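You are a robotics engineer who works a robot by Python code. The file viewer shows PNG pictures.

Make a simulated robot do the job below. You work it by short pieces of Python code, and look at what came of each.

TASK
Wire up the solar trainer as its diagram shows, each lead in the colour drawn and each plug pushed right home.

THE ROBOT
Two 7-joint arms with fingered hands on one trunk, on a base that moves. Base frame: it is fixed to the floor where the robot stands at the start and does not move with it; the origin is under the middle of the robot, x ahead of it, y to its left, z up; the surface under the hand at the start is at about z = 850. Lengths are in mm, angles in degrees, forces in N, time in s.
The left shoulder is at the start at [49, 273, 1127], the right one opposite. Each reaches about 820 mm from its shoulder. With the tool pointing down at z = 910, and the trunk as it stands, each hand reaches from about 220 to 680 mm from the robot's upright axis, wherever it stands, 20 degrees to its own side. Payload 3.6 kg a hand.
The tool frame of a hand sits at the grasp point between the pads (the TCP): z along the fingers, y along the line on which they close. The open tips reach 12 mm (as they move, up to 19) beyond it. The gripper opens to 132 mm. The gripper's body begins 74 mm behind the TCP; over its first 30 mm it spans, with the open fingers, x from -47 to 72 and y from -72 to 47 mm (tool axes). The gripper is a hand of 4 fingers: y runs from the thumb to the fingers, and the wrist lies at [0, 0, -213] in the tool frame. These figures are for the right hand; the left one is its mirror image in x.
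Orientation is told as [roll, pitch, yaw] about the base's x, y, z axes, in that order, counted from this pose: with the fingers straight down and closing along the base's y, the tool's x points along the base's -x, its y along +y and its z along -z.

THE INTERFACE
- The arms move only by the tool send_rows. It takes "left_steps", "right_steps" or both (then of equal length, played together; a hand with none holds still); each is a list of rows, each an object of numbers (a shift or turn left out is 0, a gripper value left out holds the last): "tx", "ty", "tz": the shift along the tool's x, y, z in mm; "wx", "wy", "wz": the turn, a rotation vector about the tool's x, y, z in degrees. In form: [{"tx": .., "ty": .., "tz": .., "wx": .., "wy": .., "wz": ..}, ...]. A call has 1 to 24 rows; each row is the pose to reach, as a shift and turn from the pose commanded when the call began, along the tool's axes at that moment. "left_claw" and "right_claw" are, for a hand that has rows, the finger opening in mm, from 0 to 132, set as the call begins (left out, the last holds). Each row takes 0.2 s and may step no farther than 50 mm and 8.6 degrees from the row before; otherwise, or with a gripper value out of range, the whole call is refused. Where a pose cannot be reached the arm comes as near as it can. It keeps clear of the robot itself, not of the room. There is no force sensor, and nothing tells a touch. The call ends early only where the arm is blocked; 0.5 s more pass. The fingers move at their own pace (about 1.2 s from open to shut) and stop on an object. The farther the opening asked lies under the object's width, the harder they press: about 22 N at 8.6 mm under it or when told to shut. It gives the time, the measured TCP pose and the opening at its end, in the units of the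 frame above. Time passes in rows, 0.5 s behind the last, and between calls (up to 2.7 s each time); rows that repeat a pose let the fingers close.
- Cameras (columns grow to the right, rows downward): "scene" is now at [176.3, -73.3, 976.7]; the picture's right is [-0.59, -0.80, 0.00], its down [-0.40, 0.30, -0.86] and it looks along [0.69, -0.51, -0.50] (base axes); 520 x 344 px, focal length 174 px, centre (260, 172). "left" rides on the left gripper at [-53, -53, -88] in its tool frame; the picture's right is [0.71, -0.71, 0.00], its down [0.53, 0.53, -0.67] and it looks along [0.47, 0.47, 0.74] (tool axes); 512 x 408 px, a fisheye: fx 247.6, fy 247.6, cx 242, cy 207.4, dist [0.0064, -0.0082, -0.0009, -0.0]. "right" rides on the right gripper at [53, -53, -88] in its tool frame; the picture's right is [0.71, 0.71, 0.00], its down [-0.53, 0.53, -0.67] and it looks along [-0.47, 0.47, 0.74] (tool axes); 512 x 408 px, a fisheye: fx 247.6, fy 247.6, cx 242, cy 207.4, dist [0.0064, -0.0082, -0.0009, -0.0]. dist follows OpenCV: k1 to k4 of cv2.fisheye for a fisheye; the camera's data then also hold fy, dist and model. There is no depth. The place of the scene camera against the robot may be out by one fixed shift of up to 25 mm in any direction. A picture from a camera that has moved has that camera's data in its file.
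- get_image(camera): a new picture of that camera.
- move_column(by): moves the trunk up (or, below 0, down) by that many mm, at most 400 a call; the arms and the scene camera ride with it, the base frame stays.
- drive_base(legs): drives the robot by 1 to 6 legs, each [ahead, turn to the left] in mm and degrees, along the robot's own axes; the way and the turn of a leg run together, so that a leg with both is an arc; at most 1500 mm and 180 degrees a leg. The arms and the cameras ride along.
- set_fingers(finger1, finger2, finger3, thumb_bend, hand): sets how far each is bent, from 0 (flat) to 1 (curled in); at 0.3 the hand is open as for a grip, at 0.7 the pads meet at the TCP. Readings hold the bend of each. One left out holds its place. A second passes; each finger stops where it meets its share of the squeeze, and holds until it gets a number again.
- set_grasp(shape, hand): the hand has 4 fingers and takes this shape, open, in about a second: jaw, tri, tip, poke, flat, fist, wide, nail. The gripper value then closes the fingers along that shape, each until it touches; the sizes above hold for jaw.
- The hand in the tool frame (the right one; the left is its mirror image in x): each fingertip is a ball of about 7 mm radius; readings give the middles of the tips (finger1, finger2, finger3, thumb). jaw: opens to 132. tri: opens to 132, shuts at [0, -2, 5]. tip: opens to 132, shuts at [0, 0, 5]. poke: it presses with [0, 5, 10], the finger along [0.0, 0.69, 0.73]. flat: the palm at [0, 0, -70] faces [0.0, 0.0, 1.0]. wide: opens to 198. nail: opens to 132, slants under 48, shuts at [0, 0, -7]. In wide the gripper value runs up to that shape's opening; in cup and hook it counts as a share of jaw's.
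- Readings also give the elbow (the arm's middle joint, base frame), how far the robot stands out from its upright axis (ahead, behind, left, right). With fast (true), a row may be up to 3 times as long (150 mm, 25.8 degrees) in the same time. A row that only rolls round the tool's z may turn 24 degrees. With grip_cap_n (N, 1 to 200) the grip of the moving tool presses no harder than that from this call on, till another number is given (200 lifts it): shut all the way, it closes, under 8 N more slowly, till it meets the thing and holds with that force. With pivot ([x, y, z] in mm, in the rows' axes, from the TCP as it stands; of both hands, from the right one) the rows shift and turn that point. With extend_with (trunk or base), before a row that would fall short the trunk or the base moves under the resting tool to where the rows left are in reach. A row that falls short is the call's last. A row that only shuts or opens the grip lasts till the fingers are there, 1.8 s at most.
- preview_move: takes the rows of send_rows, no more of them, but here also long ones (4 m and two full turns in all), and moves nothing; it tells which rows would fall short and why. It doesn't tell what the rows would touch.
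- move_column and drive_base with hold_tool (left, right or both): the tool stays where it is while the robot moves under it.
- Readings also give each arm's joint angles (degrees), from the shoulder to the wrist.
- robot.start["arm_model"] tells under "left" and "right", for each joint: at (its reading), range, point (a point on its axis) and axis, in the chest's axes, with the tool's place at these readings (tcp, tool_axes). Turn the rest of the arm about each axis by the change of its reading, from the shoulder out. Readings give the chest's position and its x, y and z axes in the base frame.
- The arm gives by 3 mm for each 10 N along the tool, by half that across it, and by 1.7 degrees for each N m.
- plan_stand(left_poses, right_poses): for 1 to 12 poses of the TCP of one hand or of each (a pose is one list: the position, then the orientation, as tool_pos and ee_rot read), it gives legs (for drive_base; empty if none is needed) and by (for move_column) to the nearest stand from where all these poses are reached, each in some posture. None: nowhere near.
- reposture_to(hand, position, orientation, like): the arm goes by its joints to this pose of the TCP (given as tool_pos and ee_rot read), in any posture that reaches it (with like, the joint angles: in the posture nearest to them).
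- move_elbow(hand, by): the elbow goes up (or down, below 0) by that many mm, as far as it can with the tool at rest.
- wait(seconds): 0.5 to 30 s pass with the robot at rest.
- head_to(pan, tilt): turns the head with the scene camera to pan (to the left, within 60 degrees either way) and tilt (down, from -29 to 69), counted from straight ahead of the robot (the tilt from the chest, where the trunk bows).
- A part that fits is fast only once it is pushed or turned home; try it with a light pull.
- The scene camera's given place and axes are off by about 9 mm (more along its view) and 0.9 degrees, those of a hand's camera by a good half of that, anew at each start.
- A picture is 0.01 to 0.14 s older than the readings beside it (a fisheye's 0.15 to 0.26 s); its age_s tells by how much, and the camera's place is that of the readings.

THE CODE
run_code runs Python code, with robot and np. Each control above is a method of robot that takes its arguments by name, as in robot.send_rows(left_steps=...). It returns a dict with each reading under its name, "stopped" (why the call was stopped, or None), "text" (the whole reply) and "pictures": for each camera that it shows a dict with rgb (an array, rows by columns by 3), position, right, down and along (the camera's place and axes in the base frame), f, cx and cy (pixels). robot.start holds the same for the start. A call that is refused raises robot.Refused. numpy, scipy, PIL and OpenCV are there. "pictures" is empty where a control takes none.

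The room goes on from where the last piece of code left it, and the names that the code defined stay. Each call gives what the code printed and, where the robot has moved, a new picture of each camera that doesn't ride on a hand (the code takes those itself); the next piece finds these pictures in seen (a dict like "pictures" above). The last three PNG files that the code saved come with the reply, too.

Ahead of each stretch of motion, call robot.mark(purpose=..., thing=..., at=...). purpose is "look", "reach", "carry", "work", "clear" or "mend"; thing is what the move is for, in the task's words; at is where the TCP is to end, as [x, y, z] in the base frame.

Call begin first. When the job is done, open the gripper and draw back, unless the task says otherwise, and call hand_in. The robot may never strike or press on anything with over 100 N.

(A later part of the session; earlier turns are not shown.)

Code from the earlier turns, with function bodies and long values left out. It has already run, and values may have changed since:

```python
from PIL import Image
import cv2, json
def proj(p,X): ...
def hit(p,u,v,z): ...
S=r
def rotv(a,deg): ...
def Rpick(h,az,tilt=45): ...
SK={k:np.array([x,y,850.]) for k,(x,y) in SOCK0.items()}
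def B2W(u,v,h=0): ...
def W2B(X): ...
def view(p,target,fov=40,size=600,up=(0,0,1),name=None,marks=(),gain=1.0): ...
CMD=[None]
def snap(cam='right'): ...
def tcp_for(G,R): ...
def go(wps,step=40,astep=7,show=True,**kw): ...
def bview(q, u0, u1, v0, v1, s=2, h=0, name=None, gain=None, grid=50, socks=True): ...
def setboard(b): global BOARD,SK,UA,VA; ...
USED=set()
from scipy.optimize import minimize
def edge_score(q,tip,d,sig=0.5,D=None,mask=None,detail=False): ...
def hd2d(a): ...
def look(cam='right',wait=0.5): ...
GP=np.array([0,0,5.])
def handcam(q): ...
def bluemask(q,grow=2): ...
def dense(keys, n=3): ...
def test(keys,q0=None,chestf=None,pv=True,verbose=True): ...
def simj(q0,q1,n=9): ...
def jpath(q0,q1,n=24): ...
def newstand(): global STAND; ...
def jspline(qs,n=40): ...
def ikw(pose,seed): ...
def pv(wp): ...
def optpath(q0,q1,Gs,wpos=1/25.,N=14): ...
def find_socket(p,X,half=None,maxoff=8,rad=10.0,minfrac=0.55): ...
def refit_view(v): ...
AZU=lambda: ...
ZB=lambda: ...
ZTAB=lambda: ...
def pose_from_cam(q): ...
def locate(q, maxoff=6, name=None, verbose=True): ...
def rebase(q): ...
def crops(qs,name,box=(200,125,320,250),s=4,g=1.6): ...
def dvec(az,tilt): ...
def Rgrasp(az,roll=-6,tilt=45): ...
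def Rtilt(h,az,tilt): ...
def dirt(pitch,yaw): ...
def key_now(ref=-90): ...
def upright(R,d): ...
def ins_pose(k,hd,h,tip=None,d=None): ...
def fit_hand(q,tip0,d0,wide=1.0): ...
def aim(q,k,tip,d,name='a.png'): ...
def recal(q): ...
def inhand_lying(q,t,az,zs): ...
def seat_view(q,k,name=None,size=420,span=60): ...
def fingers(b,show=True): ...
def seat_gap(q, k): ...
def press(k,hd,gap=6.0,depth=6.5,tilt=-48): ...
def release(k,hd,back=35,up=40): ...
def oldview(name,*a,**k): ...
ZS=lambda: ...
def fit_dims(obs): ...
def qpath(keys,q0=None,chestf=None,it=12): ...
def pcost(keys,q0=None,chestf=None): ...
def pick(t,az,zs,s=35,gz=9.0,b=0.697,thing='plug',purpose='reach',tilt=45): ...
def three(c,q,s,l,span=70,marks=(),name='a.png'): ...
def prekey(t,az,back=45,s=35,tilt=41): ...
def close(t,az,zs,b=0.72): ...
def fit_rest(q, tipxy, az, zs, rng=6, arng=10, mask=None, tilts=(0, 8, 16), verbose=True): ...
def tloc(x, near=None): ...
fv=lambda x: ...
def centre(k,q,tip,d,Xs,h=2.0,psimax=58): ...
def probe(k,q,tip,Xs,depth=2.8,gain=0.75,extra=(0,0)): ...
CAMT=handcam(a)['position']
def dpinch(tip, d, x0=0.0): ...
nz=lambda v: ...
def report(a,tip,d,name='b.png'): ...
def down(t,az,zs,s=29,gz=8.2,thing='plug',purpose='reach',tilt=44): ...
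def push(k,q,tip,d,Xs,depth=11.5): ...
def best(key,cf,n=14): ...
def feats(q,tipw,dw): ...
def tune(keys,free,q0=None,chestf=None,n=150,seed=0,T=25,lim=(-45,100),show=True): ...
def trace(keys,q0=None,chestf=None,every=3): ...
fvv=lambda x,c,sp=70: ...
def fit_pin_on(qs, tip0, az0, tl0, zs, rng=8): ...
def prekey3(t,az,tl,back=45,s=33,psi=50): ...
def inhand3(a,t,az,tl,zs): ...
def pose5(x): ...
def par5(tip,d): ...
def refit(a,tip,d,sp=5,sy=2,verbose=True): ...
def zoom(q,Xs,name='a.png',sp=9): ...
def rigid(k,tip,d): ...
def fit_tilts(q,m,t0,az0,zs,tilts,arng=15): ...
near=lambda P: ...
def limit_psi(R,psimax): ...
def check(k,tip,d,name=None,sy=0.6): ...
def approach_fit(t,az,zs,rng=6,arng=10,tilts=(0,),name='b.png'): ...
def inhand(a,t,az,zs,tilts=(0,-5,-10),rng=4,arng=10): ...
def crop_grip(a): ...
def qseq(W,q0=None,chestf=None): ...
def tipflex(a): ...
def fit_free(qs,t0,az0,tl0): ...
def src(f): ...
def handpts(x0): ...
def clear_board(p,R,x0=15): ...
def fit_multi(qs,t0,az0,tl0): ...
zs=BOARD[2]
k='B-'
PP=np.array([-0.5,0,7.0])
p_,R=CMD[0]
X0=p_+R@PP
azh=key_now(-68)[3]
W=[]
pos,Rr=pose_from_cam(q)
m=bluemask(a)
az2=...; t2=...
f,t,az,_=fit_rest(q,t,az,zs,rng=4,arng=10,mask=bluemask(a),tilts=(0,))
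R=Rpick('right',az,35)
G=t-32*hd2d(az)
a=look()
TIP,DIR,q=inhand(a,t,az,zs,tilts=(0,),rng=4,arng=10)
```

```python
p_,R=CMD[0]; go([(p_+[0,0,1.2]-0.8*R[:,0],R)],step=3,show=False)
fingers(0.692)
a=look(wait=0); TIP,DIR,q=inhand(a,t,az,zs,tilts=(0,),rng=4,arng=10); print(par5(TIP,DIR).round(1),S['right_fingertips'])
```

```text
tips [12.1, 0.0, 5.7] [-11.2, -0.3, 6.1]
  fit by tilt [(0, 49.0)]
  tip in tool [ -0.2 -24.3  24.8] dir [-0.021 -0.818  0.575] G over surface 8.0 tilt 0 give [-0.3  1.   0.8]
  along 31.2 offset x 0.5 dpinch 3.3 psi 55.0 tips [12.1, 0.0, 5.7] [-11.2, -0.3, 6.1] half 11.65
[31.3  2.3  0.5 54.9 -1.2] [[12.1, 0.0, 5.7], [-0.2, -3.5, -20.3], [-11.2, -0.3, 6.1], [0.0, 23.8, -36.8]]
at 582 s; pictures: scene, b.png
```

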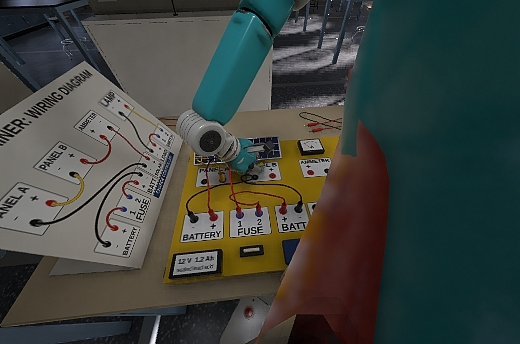

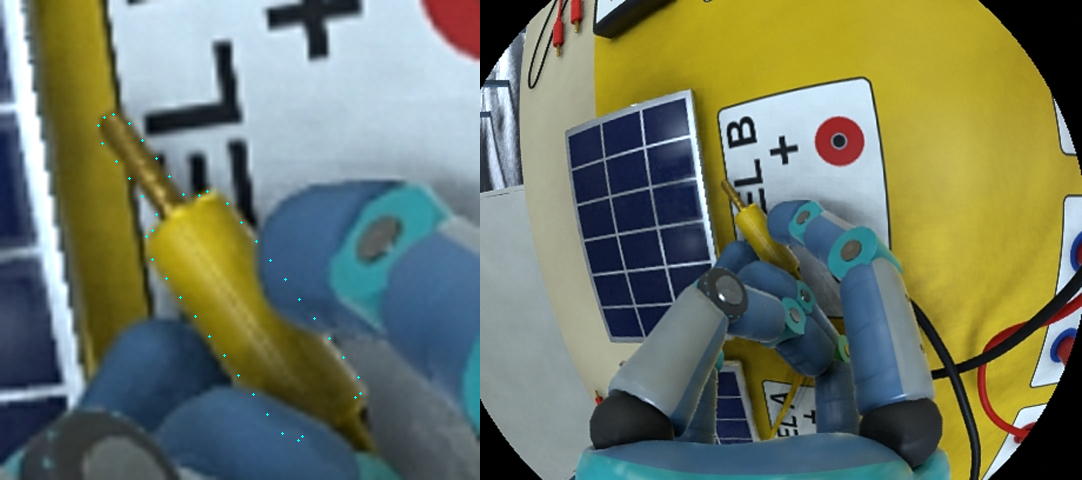

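```python
p_,R=CMD[0]
robot.mark(purpose="carry",thing="yellow lead's second plug to PANEL B -",at=list(ins_pose(k,-62,14)[0].round()))
go([(p_+[0,0,8],R)],step=4,show=False)
a=look(); x0=par5(TIP,DIR)
def refit(a,tip,d,sp=5,sy=2,verbose=True,xm=None,sx=0.3):
    # as before, but the plug is held at xm (default: where it was) between the fingertips
    qt=handcam(a); m=bluemask(a); m[:165]=0; x0=par5(tip,d); mu=x0.copy()
    if xm is not None:
        # slide the start along the line of sight to the new x
        r=tip-30*d-CAMT; tip=tip+r*(xm-x0[2])/r[0]; mu=par5(tip,d)
    sg=np.array([1.5,2.5,sx,sp,sy]); sc_=np.array([.6,.6,.3,2,1.5])
    def sc(y,sig):
        x=mu+y*sc_; return -edge_score(qt,*pose5(x),sig,None,m)+0.35*np.sum(((x-mu)/sg)**2)
    rs=[]
    for y0 in ([0,0,0,0,0],[0,2,0,0,0],[0,-2,0,0,0],[0,0,0,3,0],[0,0,0,-2,0],[0,0,0,0,2],[0,0,0,0,-2]):
        y=np.array(y0,float)
        for sig in (1.0,0.4): r=minimize(sc,y,args=(sig,),method='Nelder-Mead',options=dict(initial_simplex=y+np.vstack([0*y,np.eye(5)*0.9]),xatol=.03,fatol=.004,maxfev=400)); y=r.x
        rs.append((r.fun,y))
    f,y=min(rs,key=lambda t:t[0]); x=mu+y*sc_; t1,d1=pose5(x)
    if verbose: print('  refit along,delta,x,psi,yaw',x.round(1),'tip',t1.round(1),'score',round(-f,1))
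    return t1,d1
t1,d1=refit(a,TIP,DIR); report(a,t1,d1); q=locate(a); print(W2B(pose_from_cam(q)[0]).round(1))
```

```text
refit along,delta,x,psi,yaw [31.2  2.9  0.6 51.   0.8] tip [  1.1 -22.4  26.8] score 42.5
  along 31.2 offset x 0.6 dpinch 4.1 psi 51.0 tips [10.6, -0.1, 5.7] [-10.3, -0.4, 6.3] half 10.45
located by 1 sockets: shift [-0.3 -0.2  0. ] rot [ 0.01  0.01 -0.  ] rms 0.01
[165.4 143.3  19.2]
at 583 s; pictures: scene, b.png
```

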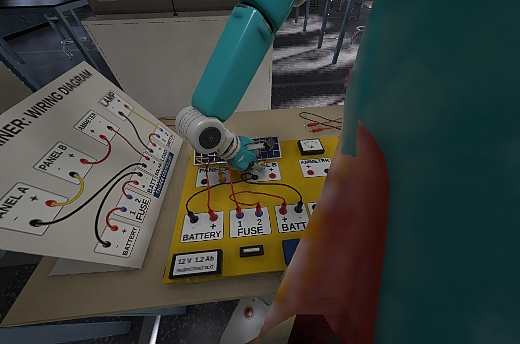

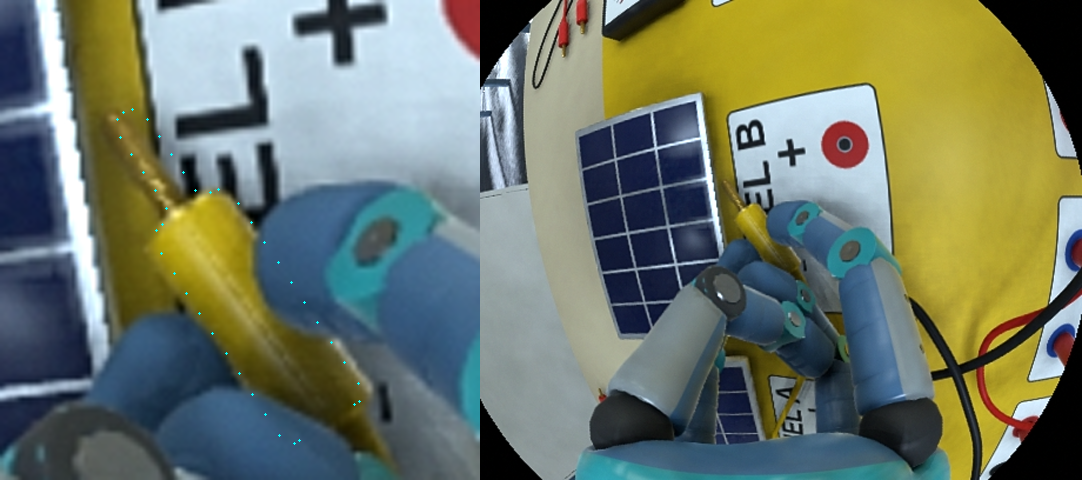

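```python
rebase(q); TIP,DIR=pose5(np.array([31.2,3.0,0.4,54,-1.]))
k0=key_now(-70); hd=-62
p_,R=ins_pose(k,hd,14); R=limit_psi(R,56); p_=SK[k]+[0,0,14]-R@TIP
W=dense([tuple(k0),(164,134,38,-66,32),(158,122,50,-62,62),(154,112,50,-62,90)])+[(p_,R)]
go(W,step=25,astep=7.5,show=False)
a,q,t1,d1,Xs=check(k,TIP,DIR,sy=1.5); print(par5(t1,d1).round(1))
```

```text
located by 2 sockets: shift [-0.3 -0.6 -0.6] rot [ 0.02  0.03 -0.01] rms 0.04
  refit along,delta,x,psi,yaw [31.9  3.9  0.5 64.  -1. ] tip [  0.  -27.   22.5] score 49.3
pin - hole [ 1.46 -4.52 13.08] lean [ 4.8 -8.4]
  tips [10.6, -0.1, 5.7] [-10.3, -0.4, 6.3] camera [269. 142.  53.] q [6.2, 64.6, -55.0, 83.8, 143.2, -42.5, -120.7]
[31.9  3.9  0.5 64.  -1. ]
at 587 s; pictures: scene, b.png
```

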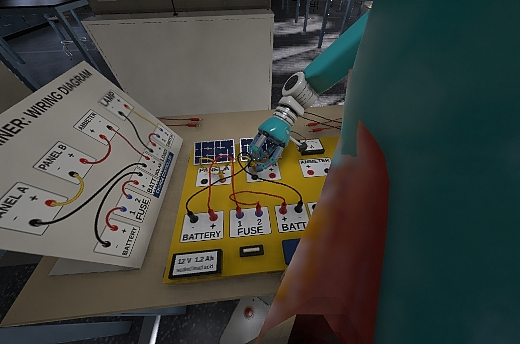

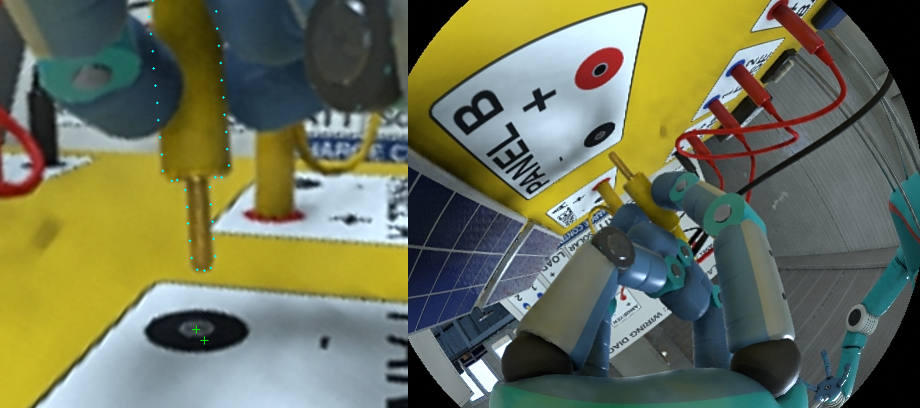

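```python
TIP,DIR=t1,d1
ql=locate(snap('left')); s_=snap('scene')
c=B2W(150,110,50)
Image.fromarray(np.hstack([view(s_,c,fvv(s_,c,130),700,gain=1.6)[0],view(ql,c,fvv(ql,c,130),700,up=VA,gain=1.3)[0]])).save('a.png')
im=a['rgb'][100:330,180:420].astype(float); im=(255*np.clip(im/170,0,1)**0.65).astype(np.uint8); Image.fromarray(cv2.resize(im,None,fx=4,fy=4,interpolation=cv2.INTER_CUBIC)).save('b.png')
```

```text
located by 7 sockets: shift [ 0.  -0.6  0.4] rot [0.   0.09 0.13] rms 0.07
at 587 s; pictures: a.png, b.png
```

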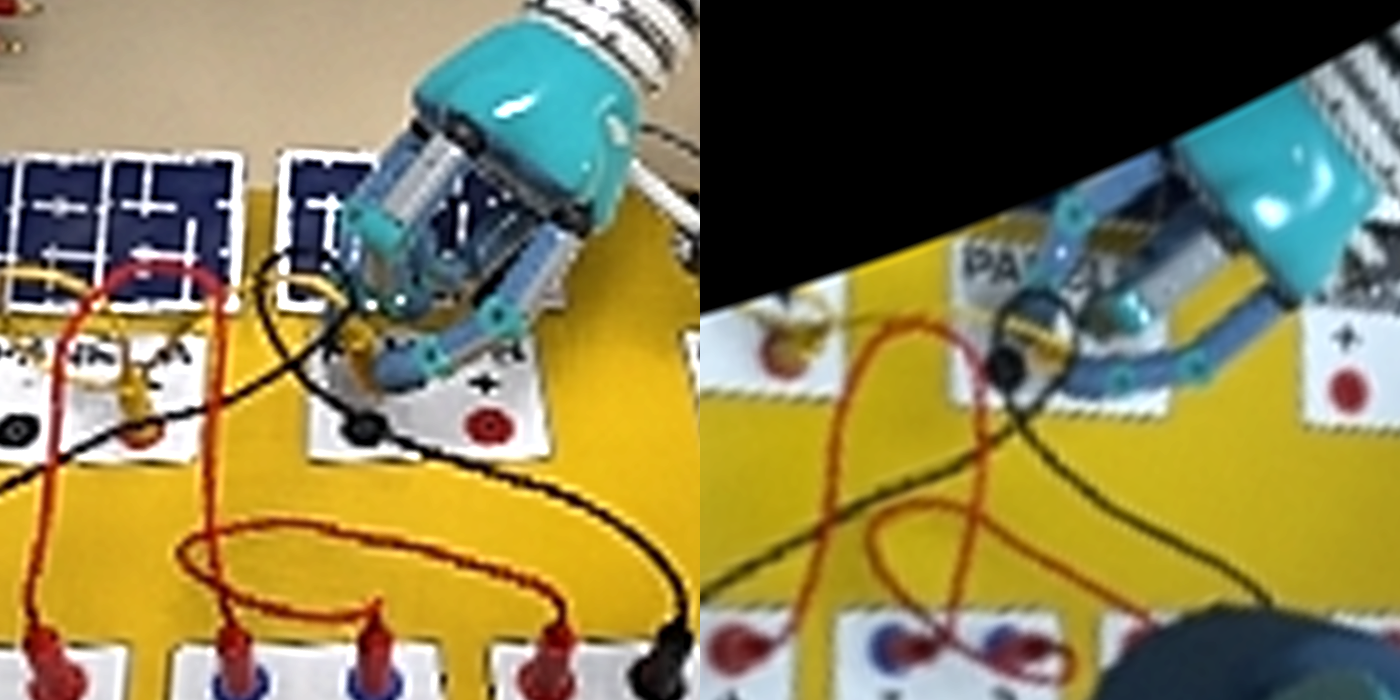

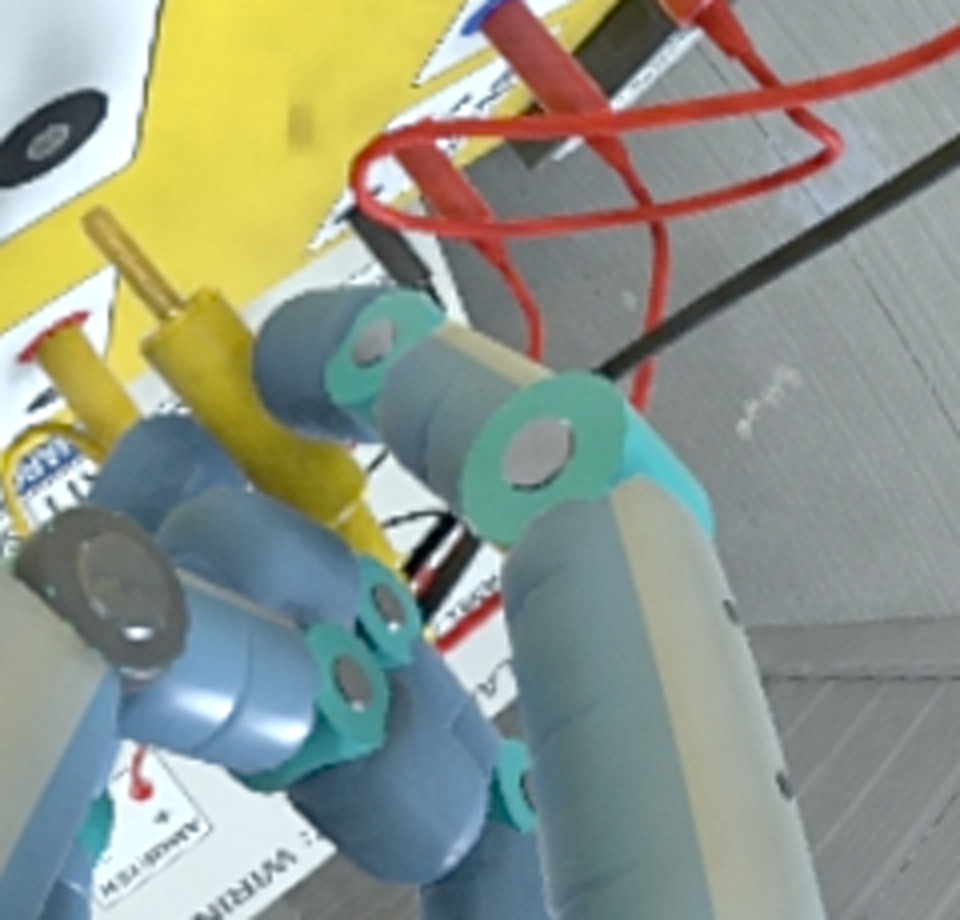

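```python
centre(k,q,TIP,DIR,Xs,h=2.4,psimax=59)
a,q,TIP,DIR,Xs=check(k,TIP,DIR); zoom(q,Xs); d=DIR
```

```text
located by 2 sockets: shift [ 0.1 -0.2 -1.4] rot [ 0.04  0.   -0.01] rms 0.03
  refit along,delta,x,psi,yaw [31.9  4.   0.5 63.7 -0.9] tip [  0.  -26.8  22.7] score 53.5
pin - hole [-0.18  0.77  2.57] lean [ 2.2 -4.4]
  tips [10.6, -0.1, 5.7] [-10.3, -0.4, 6.3] camera [266. 141.  34.] q [3.6, 58.4, -48.8, 75.9, 142.2, -50.5, -124.0]
at 589 s; pictures: scene, b.png, a.png
```

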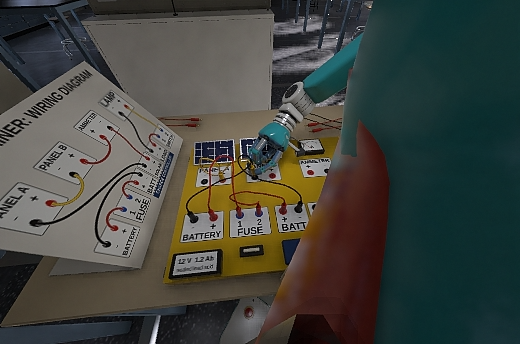

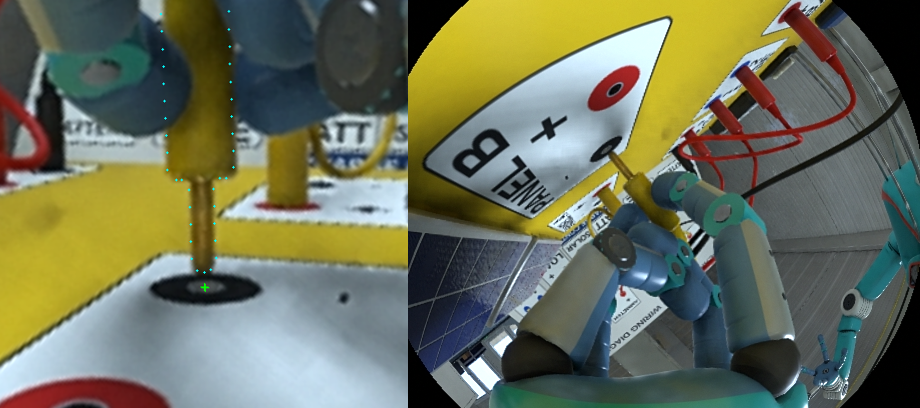

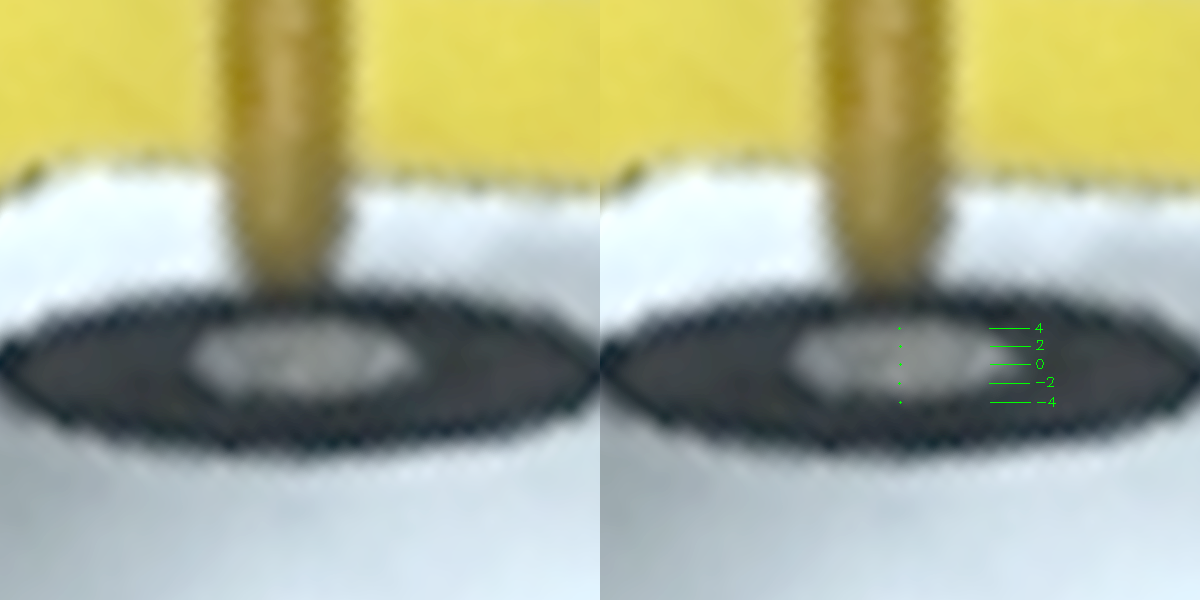

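```python
a,q2=probe(k,q,TIP,Xs,depth=2.3,gain=0.7); zoom(q2,Xs); print('give',(pose_from_cam(q2)[0]-CMD[0][0]).round(1))
```

```text
located by 2 sockets: shift [ 0.  -1.  -1.7] rot [ 0.01 -0.03 -0.01] rms 0.02
  pin - hole if rigid [-0.5  0.5 -3.2] tips [10.6, -0.1, 5.7] [-10.3, -0.4, 6.3]
give [-0.5  0.9 -0.7]
at 590 s; pictures: scene, b.png, a.png
```

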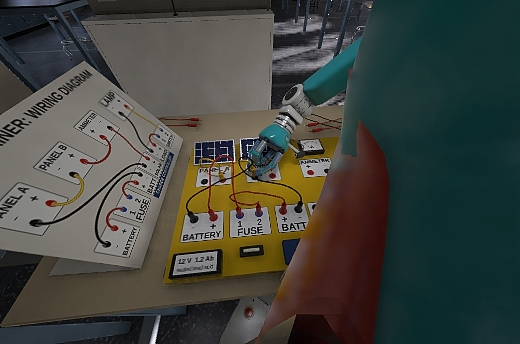

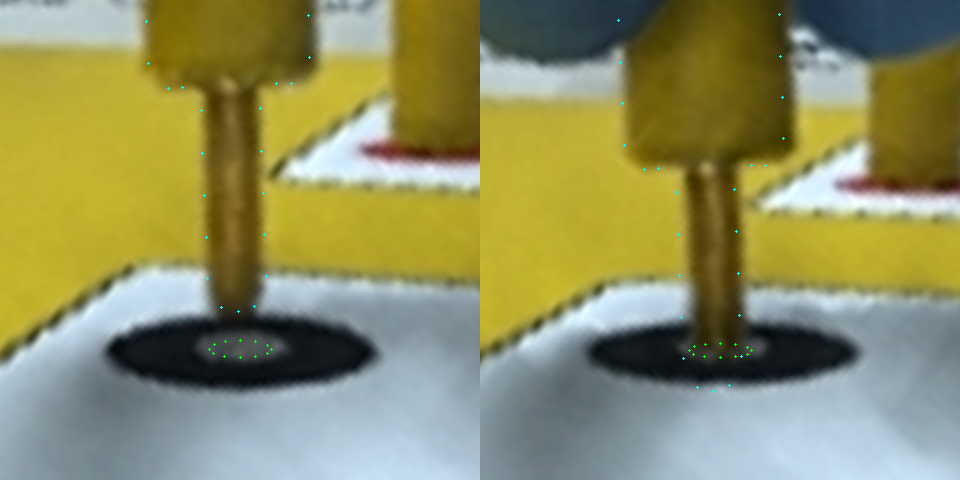

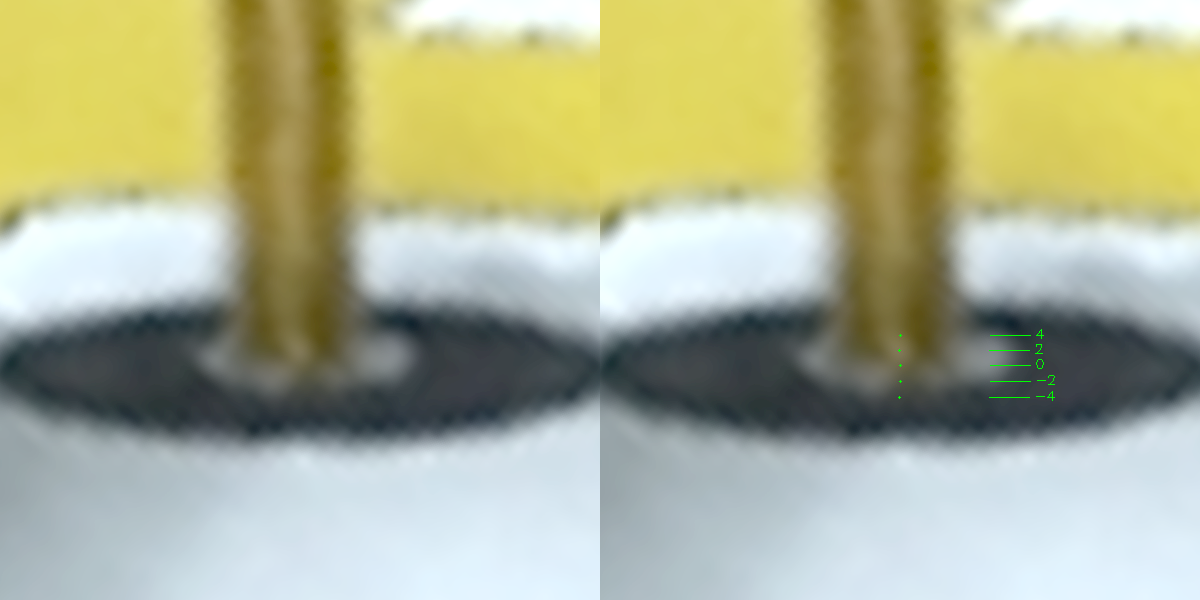

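```python
a,q,dep=push(k,q2,TIP,DIR,Xs,8)
pos,R=pose_from_cam(q); print('give',(pos-CMD[0][0]).round(1))
def gapview(q,k,name='b.png',a=None):
    Xs=SK[k]; c_=Xs+[0,0,20]; im,vq=view(q,c_,2*np.degrees(np.arctan(30/np.linalg.norm(c_-q['position']))),600)
    im=(255*np.clip(im/max(120.,np.percentile(im.max(2),97)),0,1)**0.7).astype(np.uint8)
    f=Xs-q['position']; f[2]=0; f/=np.linalg.norm(f)
    for h_ in range(0,46,2):
        u,v=proj(vq,Xs+[0,0,h_]-5.7*f); cv2.line(im,(int(u)+62,int(v)),(int(u)+75,int(v)),(0,255,0),1); cv2.putText(im,str(h_),(int(u)+78,int(v)+4),0,0.4,(0,255,0),1)
    if a is not None: im=np.hstack([im,cv2.resize(a['rgb'],(753,600),interpolation=cv2.INTER_CUBIC)])
    Image.fromarray(im).save(name)
gapview(q,k,a=a)
```

```text
straighten by [ 1.5 -2.5  0. ]
located by 2 sockets: shift [-1.  -0.6 -0.6] rot [ 0.01  0.04 -0.  ] rms 0.04
  depth if rigid 6.8 tips [10.6, -0.1, 5.7] [-10.3, -0.4, 6.3] camera [268. 143.  25.]
give [-0.1  1.4  0.6]
at 592 s; pictures: scene, b.png
```

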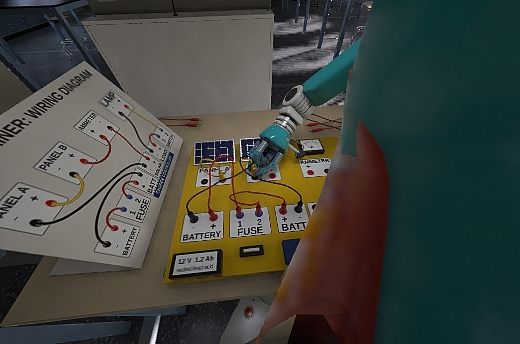

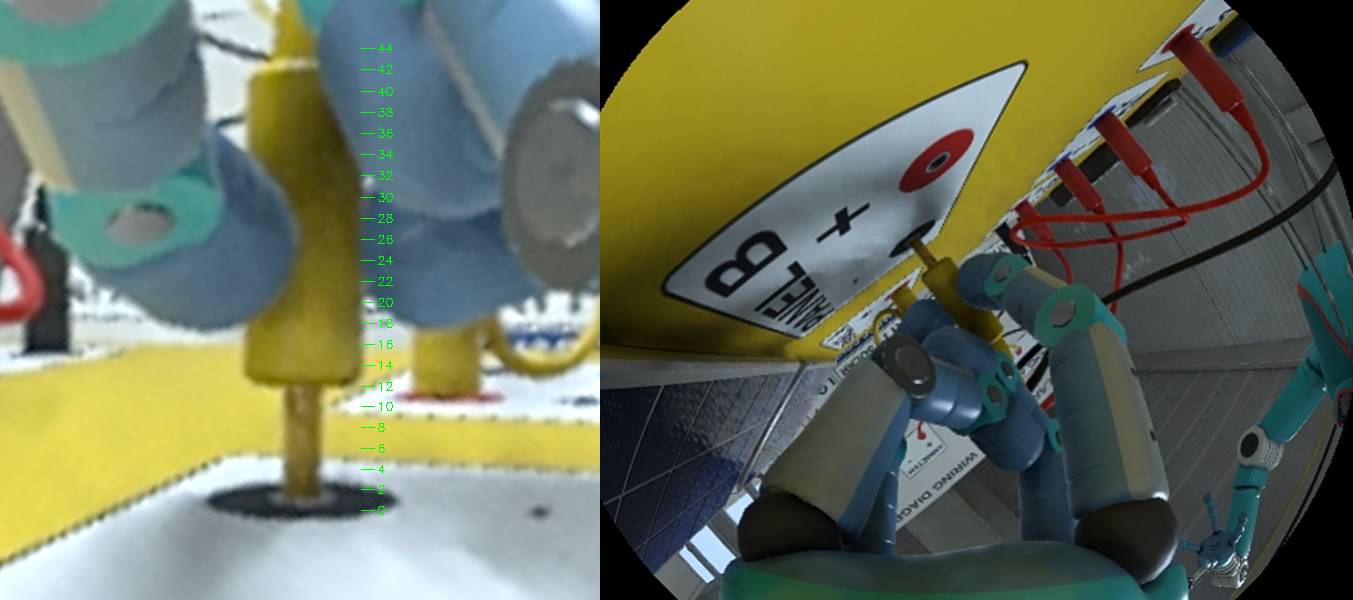

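```python
pos,R=pose_from_cam(q); Xh=hit(q,*q['ob'][k],BOARD[2]) if k in q.get('ob',{}) else SK[k]
tp=R.T@(Xh-[0,0,4]-pos); dv=R.T@np.array([0,0,-1.]); print('if upright in the hole',par5(tp,dv).round(1))
t1,d1=refit(a,*pose5(np.array([29.3,4,0.5,61,-1]))); report(a,t1,d1); print('tip-hole',(pos+R@t1-Xh).round(1),'lean',np.degrees((R@d1)[:2]).round(1))
```

```text
if upright in the hole [29.4  3.2  1.1 58.9 -1. ]
  refit along,delta,x,psi,yaw [29.9  4.1  0.4 50.6 -4.5] tip [ -2.  -20.4  27.1] score 53.8
  along 29.9 offset x 0.4 dpinch 4.8 psi 51.0 tips [10.6, -0.1, 5.7] [-10.3, -0.4, 6.3] half 10.45
tip-hole [-0.2  5.8 -3.5] lean [-0.9  8.9]
at 592 s; pictures: b.png
```

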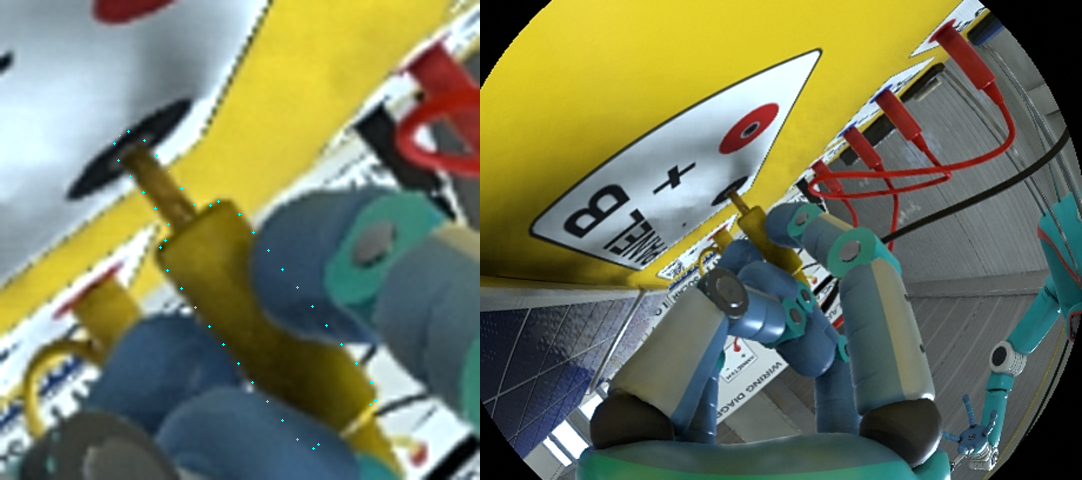

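```python
fingers(0.703)
p_,R=CMD[0]
# raise the wrist a little on the way so the camera keeps clear of the board
R2_=rotv(np.cross(R[:,2],[0,0,-1.]),2.0)@R
go([(p_+R@GP-R2_@GP-[0,0,4.5],R2_)],step=2.5,show=False)
a=look(); q=locate(a); pos,R=pose_from_cam(q); print('give',(pos-CMD[0][0]).round(1),S['right_fingertips'],W2B(q['position']).round())
gapview(q,k,a=a)
```

```text
tips [10.0, -0.2, 7.7] [-8.1, -0.6, 6.7]
located by 2 sockets: shift [-0.5 -0.7 -0.7] rot [-0.    0.   -0.01] rms 0.03
give [ 0.8 -0.7  1.1] [[7.3, -0.5, 5.3], [0.2, -4.0, -19.9], [-5.8, 0.4, 6.0], [-0.2, 23.8, -37.7]] [270. 145.  24.]
at 594 s; pictures: scene, b.png
```

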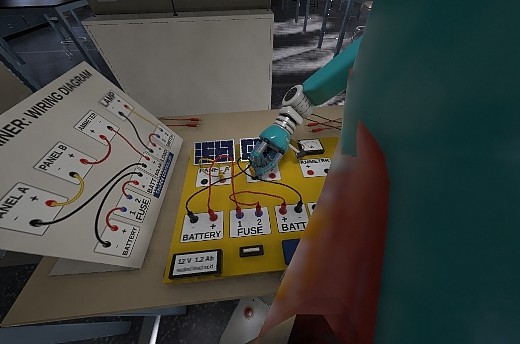

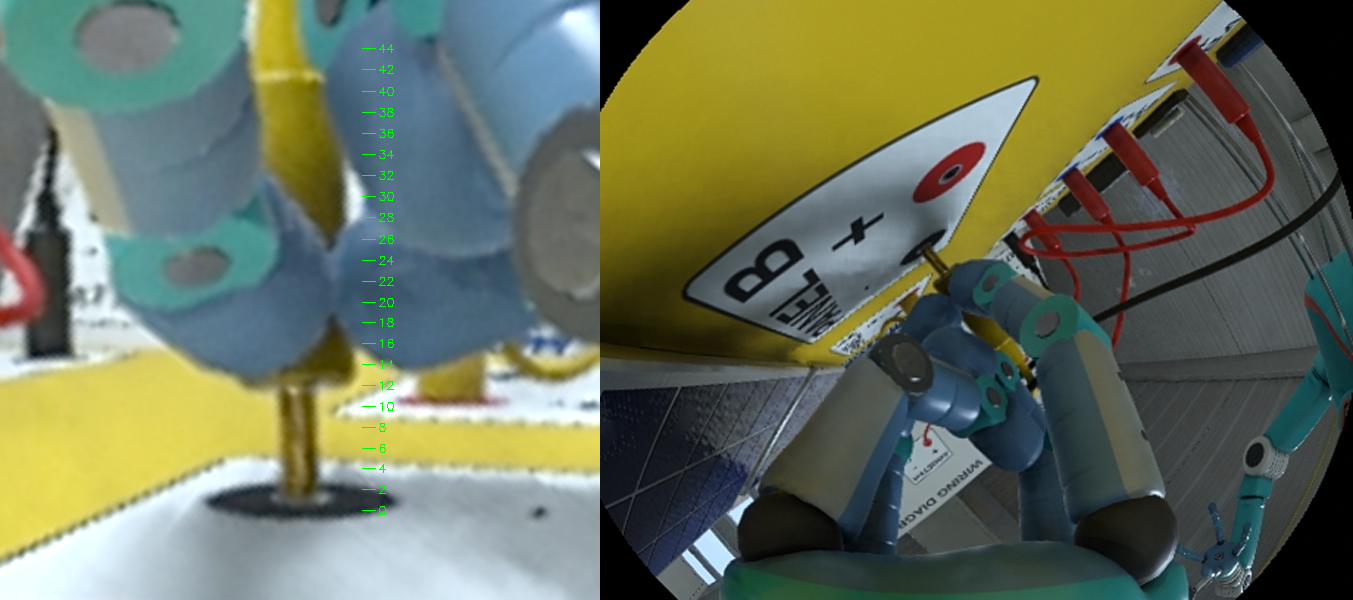

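```python
robot.mark(purpose="mend",thing="yellow plug standing in B-",at=list(CMD[0][0].round()))
fingers(0.645)
a=look(wait=0); q=locate(a); gapview(q,k,a=a)
s_=snap('scene'); ql=locate(snap('left')); c=SK[k]+[0,0,25]
Image.fromarray(np.hstack([view(s_,c,fvv(s_,c,60),600,gain=1.6,marks=[SK[k]])[0],view(ql,c,fvv(ql,c,60),600,up=VA,gain=1.3,marks=[SK[k]])[0]])).save('a.png')
```

```text
tips [14.9, 0.1, 5.8] [-16.0, 0.4, 7.4]
located by 2 sockets: shift [-0.3 -0.1 -0.1] rot [ 0.01 -0.01  0.  ] rms 0.02
located by 6 sockets: shift [-0.1 -0.5  0.3] rot [-0.03  0.12  0.09] rms 0.04
at 595 s; pictures: scene, b.png, a.png
```

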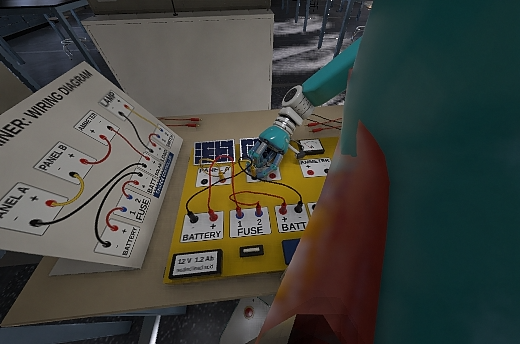

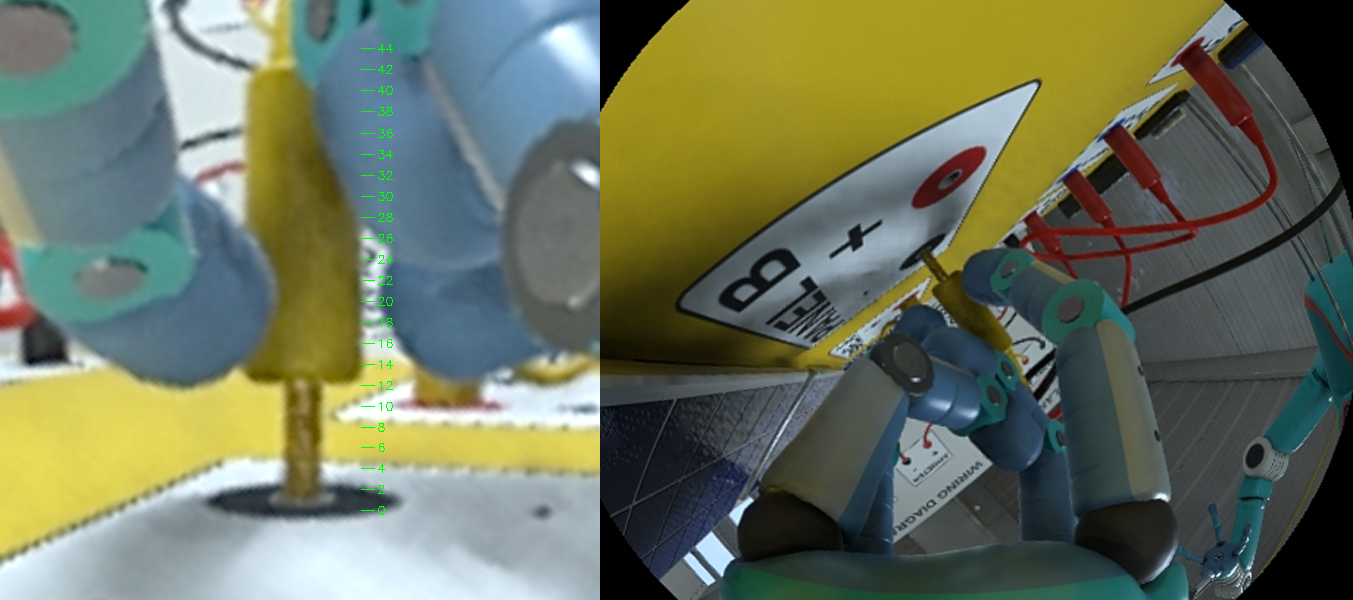

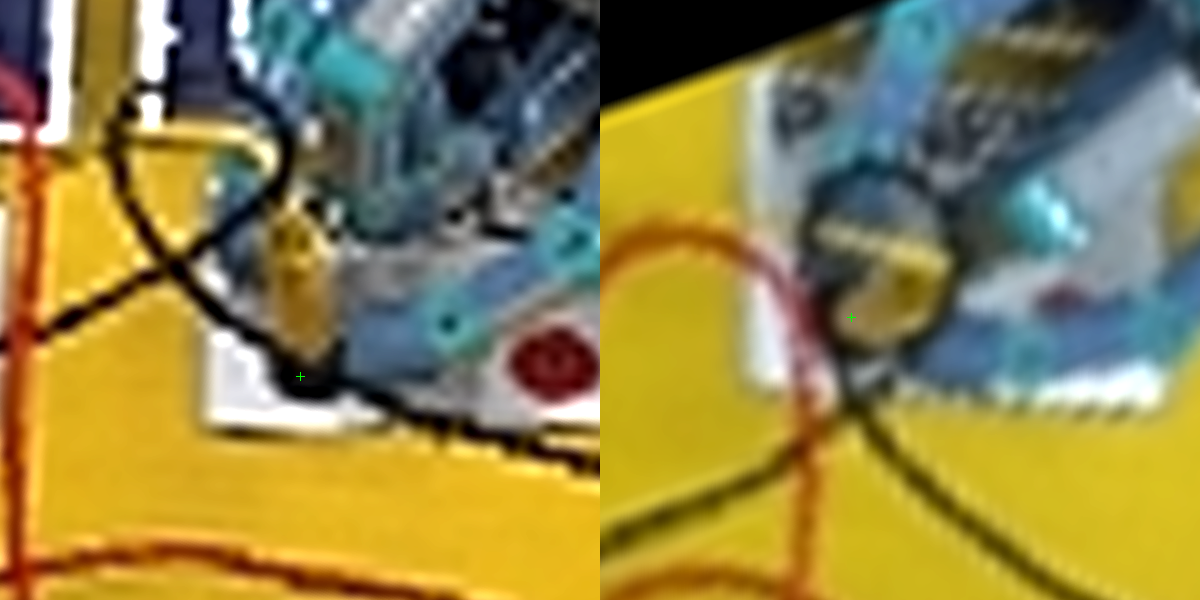

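```python
rebase(q)
robot.mark(purpose="work",thing="plug into B-",at=list((SK[k]+[0,0,33]).round()))
def press(k,hd,gap=6.0,depth=6.5,tilt=-48,opened=False):
    R=Rtilt('right',hd,tilt); ld=hd2d(hd+180); Xs=SK[k]
    if not opened: fingers(0.64,False)
    p0=tcp_for(Xs+[0,0,30.5+gap+7.5]+1.0*ld,R)
    go([(p0,R)],step=14,show=False)
    fingers(0.73)
    pd=p0-[0,0,gap+depth+0.5]+1.0*ld
    go([(pd,R)],step=4,show=False)
    a=look(); q=locate(a); e=pose_from_cam(q)[0]-CMD[0][0]; print('  give',e.round(1),'tips',S['right_fingertips'][0],S['right_fingertips'][2]); gapview(q,k,a=a); return q
q=press(k,hd,gap=12.3,opened=True)
```

```text
tips [6.3, -0.1, 4.3] [-5.7, 0.1, 4.8]
located by 2 sockets: shift [ 0.1 -0.2 -0.9] rot [ 0.03  0.02 -0.01] rms 0.04
  give [2.  1.7 6.6] tips [2.8, -0.4, 2.8] [-2.4, 0.2, 3.0]
at 599 s; pictures: scene, b.png
```

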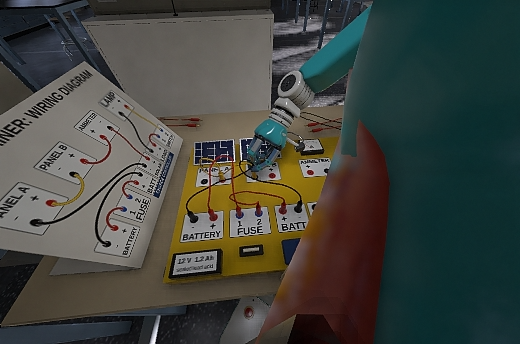

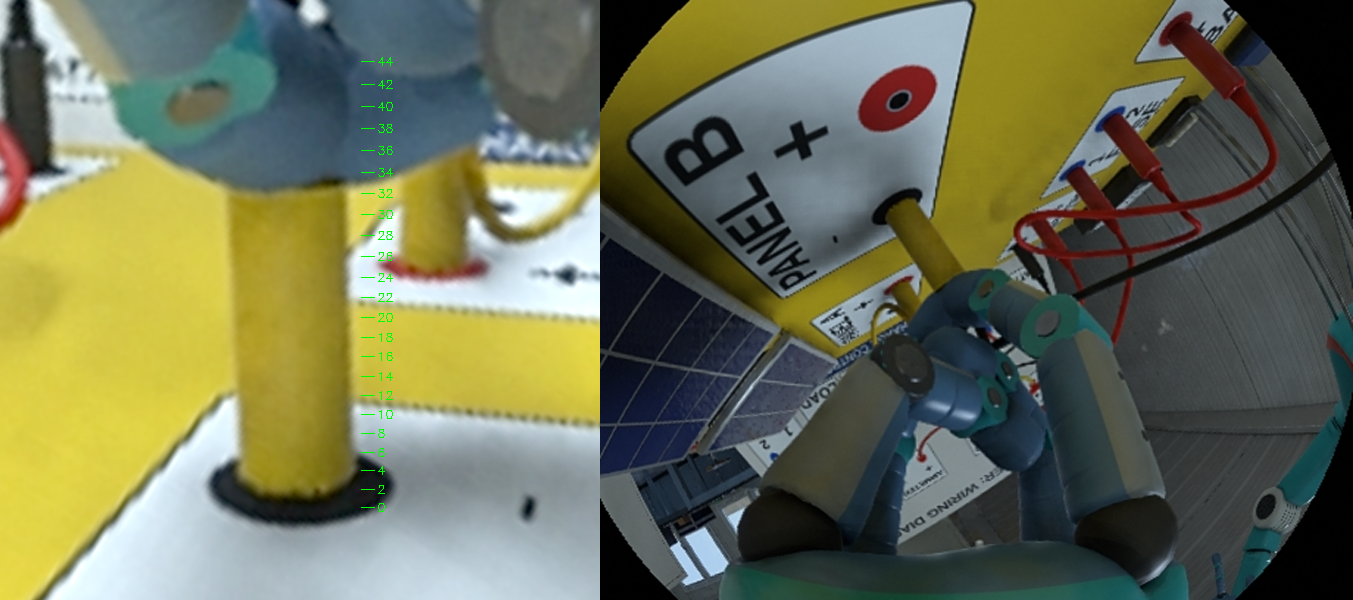

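```python
p_,R=CMD[0]; go([(p_+[0,0,9],R)],step=10,show=False)
a=look(); q=locate(a); print(S['right_fingertips'],(pose_from_cam(q)[0]-CMD[0][0]).round(1))
def seatzoom(q,k,size=600,sp=13):
    Xs=SK[k]; c_=Xs+[0,0,3]; im,vq=view(q,c_,2*np.degrees(np.arctan(sp/np.linalg.norm(c_-q['position']))),size)
    im=(255*np.clip(im/max(120.,np.percentile(im.max(2),97)),0,1)**0.7).astype(np.uint8)
    f=Xs-q['position']; f[2]=0; f/=np.linalg.norm(f); n=np.cross([0,0,1],f)
    for th in np.radians(np.arange(0,360,15)):
        u,v=proj(vq,Xs+9*(np.cos(th)*f+np.sin(th)*n)); cv2.circle(im,(int(round(u)),int(round(v))),1,(0,255,0),-1)
    for th in np.radians(np.arange(90,271,15)):
        u,v=proj(vq,Xs+5.7*(np.cos(th)*f+np.sin(th)*n)); cv2.circle(im,(int(round(u)),int(round(v))),1,(0,255,255),-1)
    return im
Image.fromarray(np.hstack([seatzoom(q,k),seatzoom(q,'A+')])).save('a.png'); gapview(q,k,a=a)
```

```text
located by 2 sockets: shift [-0.7 -0.1 -1.6] rot [0.07 0.02 0.  ] rms 0.05
[[2.6, -0.3, 2.4], [0.3, -3.0, -19.7], [-4.9, -0.6, 2.8], [-0.5, 23.4, -36.9]] [ 2.1 -1.7 -1.7]
at 600 s; pictures: scene, a.png, b.png
```

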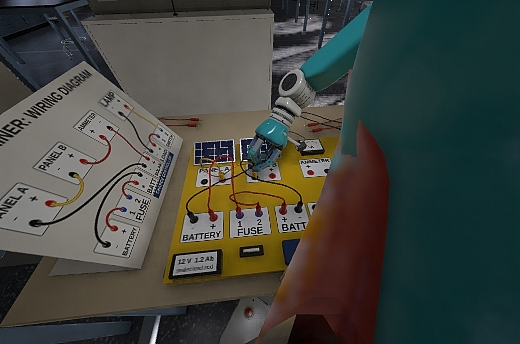

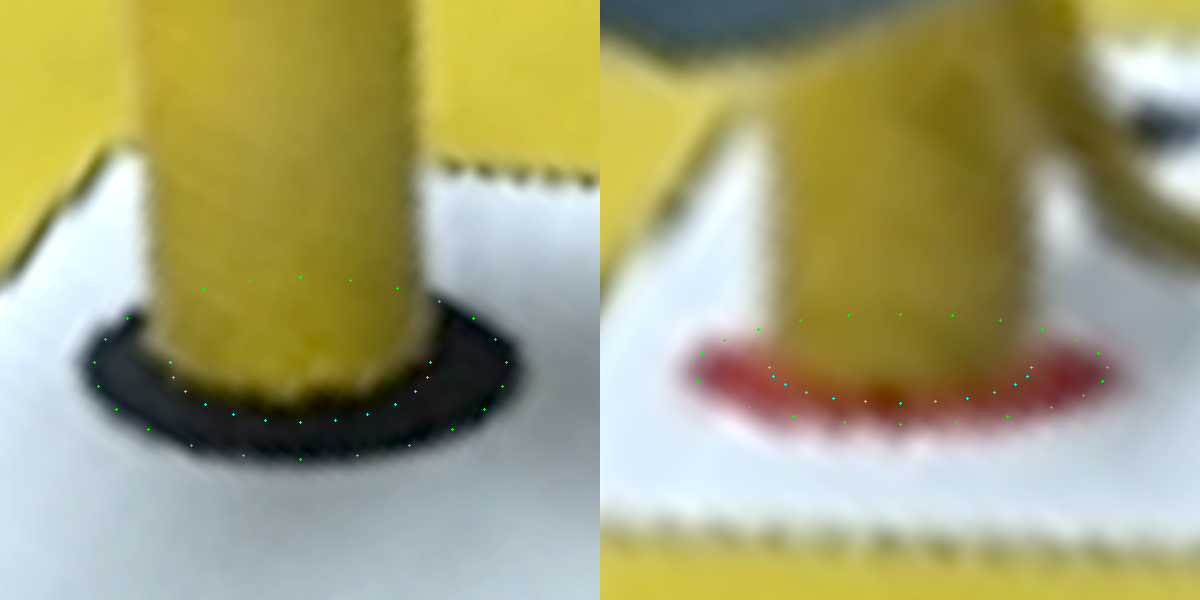

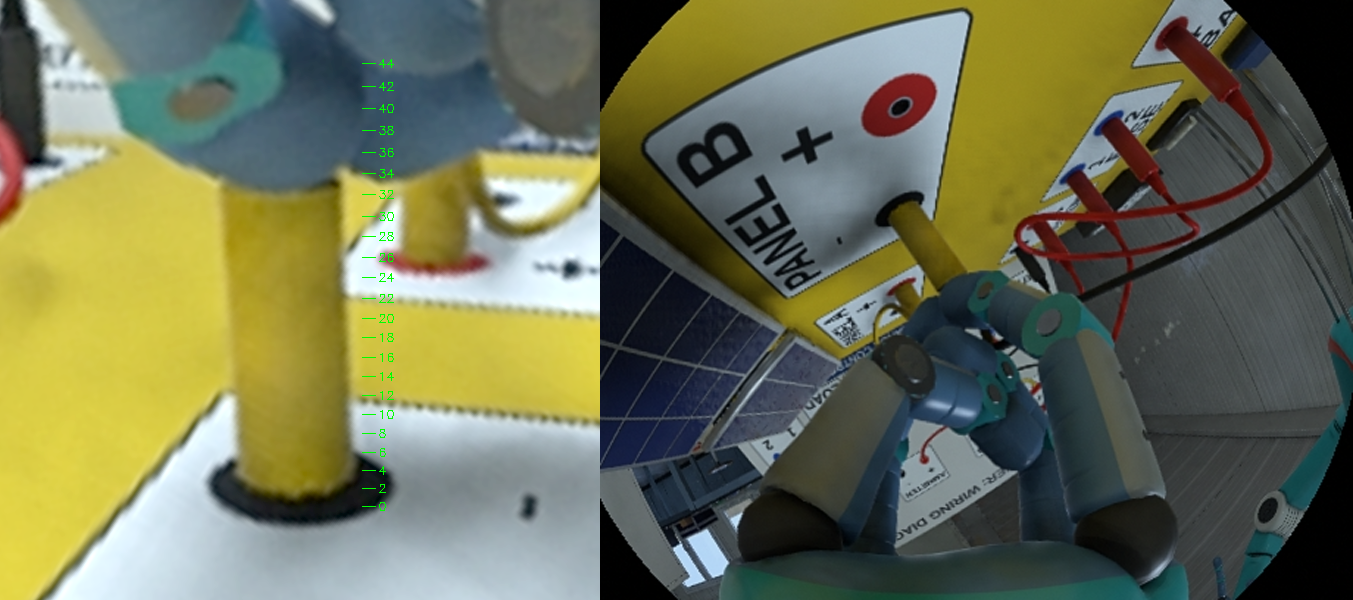

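```python
p_,R=CMD[0]; ld=hd2d(hd+180)
robot.mark(purpose="clear",thing="plug in B-",at=list((p_+[0,0,35]-40*ld).round()))
fingers(0.625,False)
go([(p_+[0,0,10]-18*ld,R),(p_+[0,0,35]-40*ld,R)],step=25,show=False); USED.add(k)
a=look(); q=locate(a); rebase(q)
Image.fromarray(np.hstack([seatzoom(q,k),cv2.resize(a['rgb'],(753,600),interpolation=cv2.INTER_CUBIC)])).save('b.png')
ql=locate(snap('left')); bview(ql,-40,860,-160,300,s=1.5,h=0,name='a.png'); print(np.round(key_now(-62),1),S['right_joint angles'])
```

```text
located by 1 sockets: shift [-0.2 -0.1 -0.1] rot [0.01 0.   0.  ] rms 0.0
located by 7 sockets: shift [-0.1 -0.5  0.3] rot [-0.02  0.1   0.1 ] rms 0.04
[180.9 134.9  75.  -62.   93. ] [2.8, 72.7, -50.6, 92.4, 136.2, -39.5, -112.6]
at 603 s; pictures: scene, b.png, a.png
```

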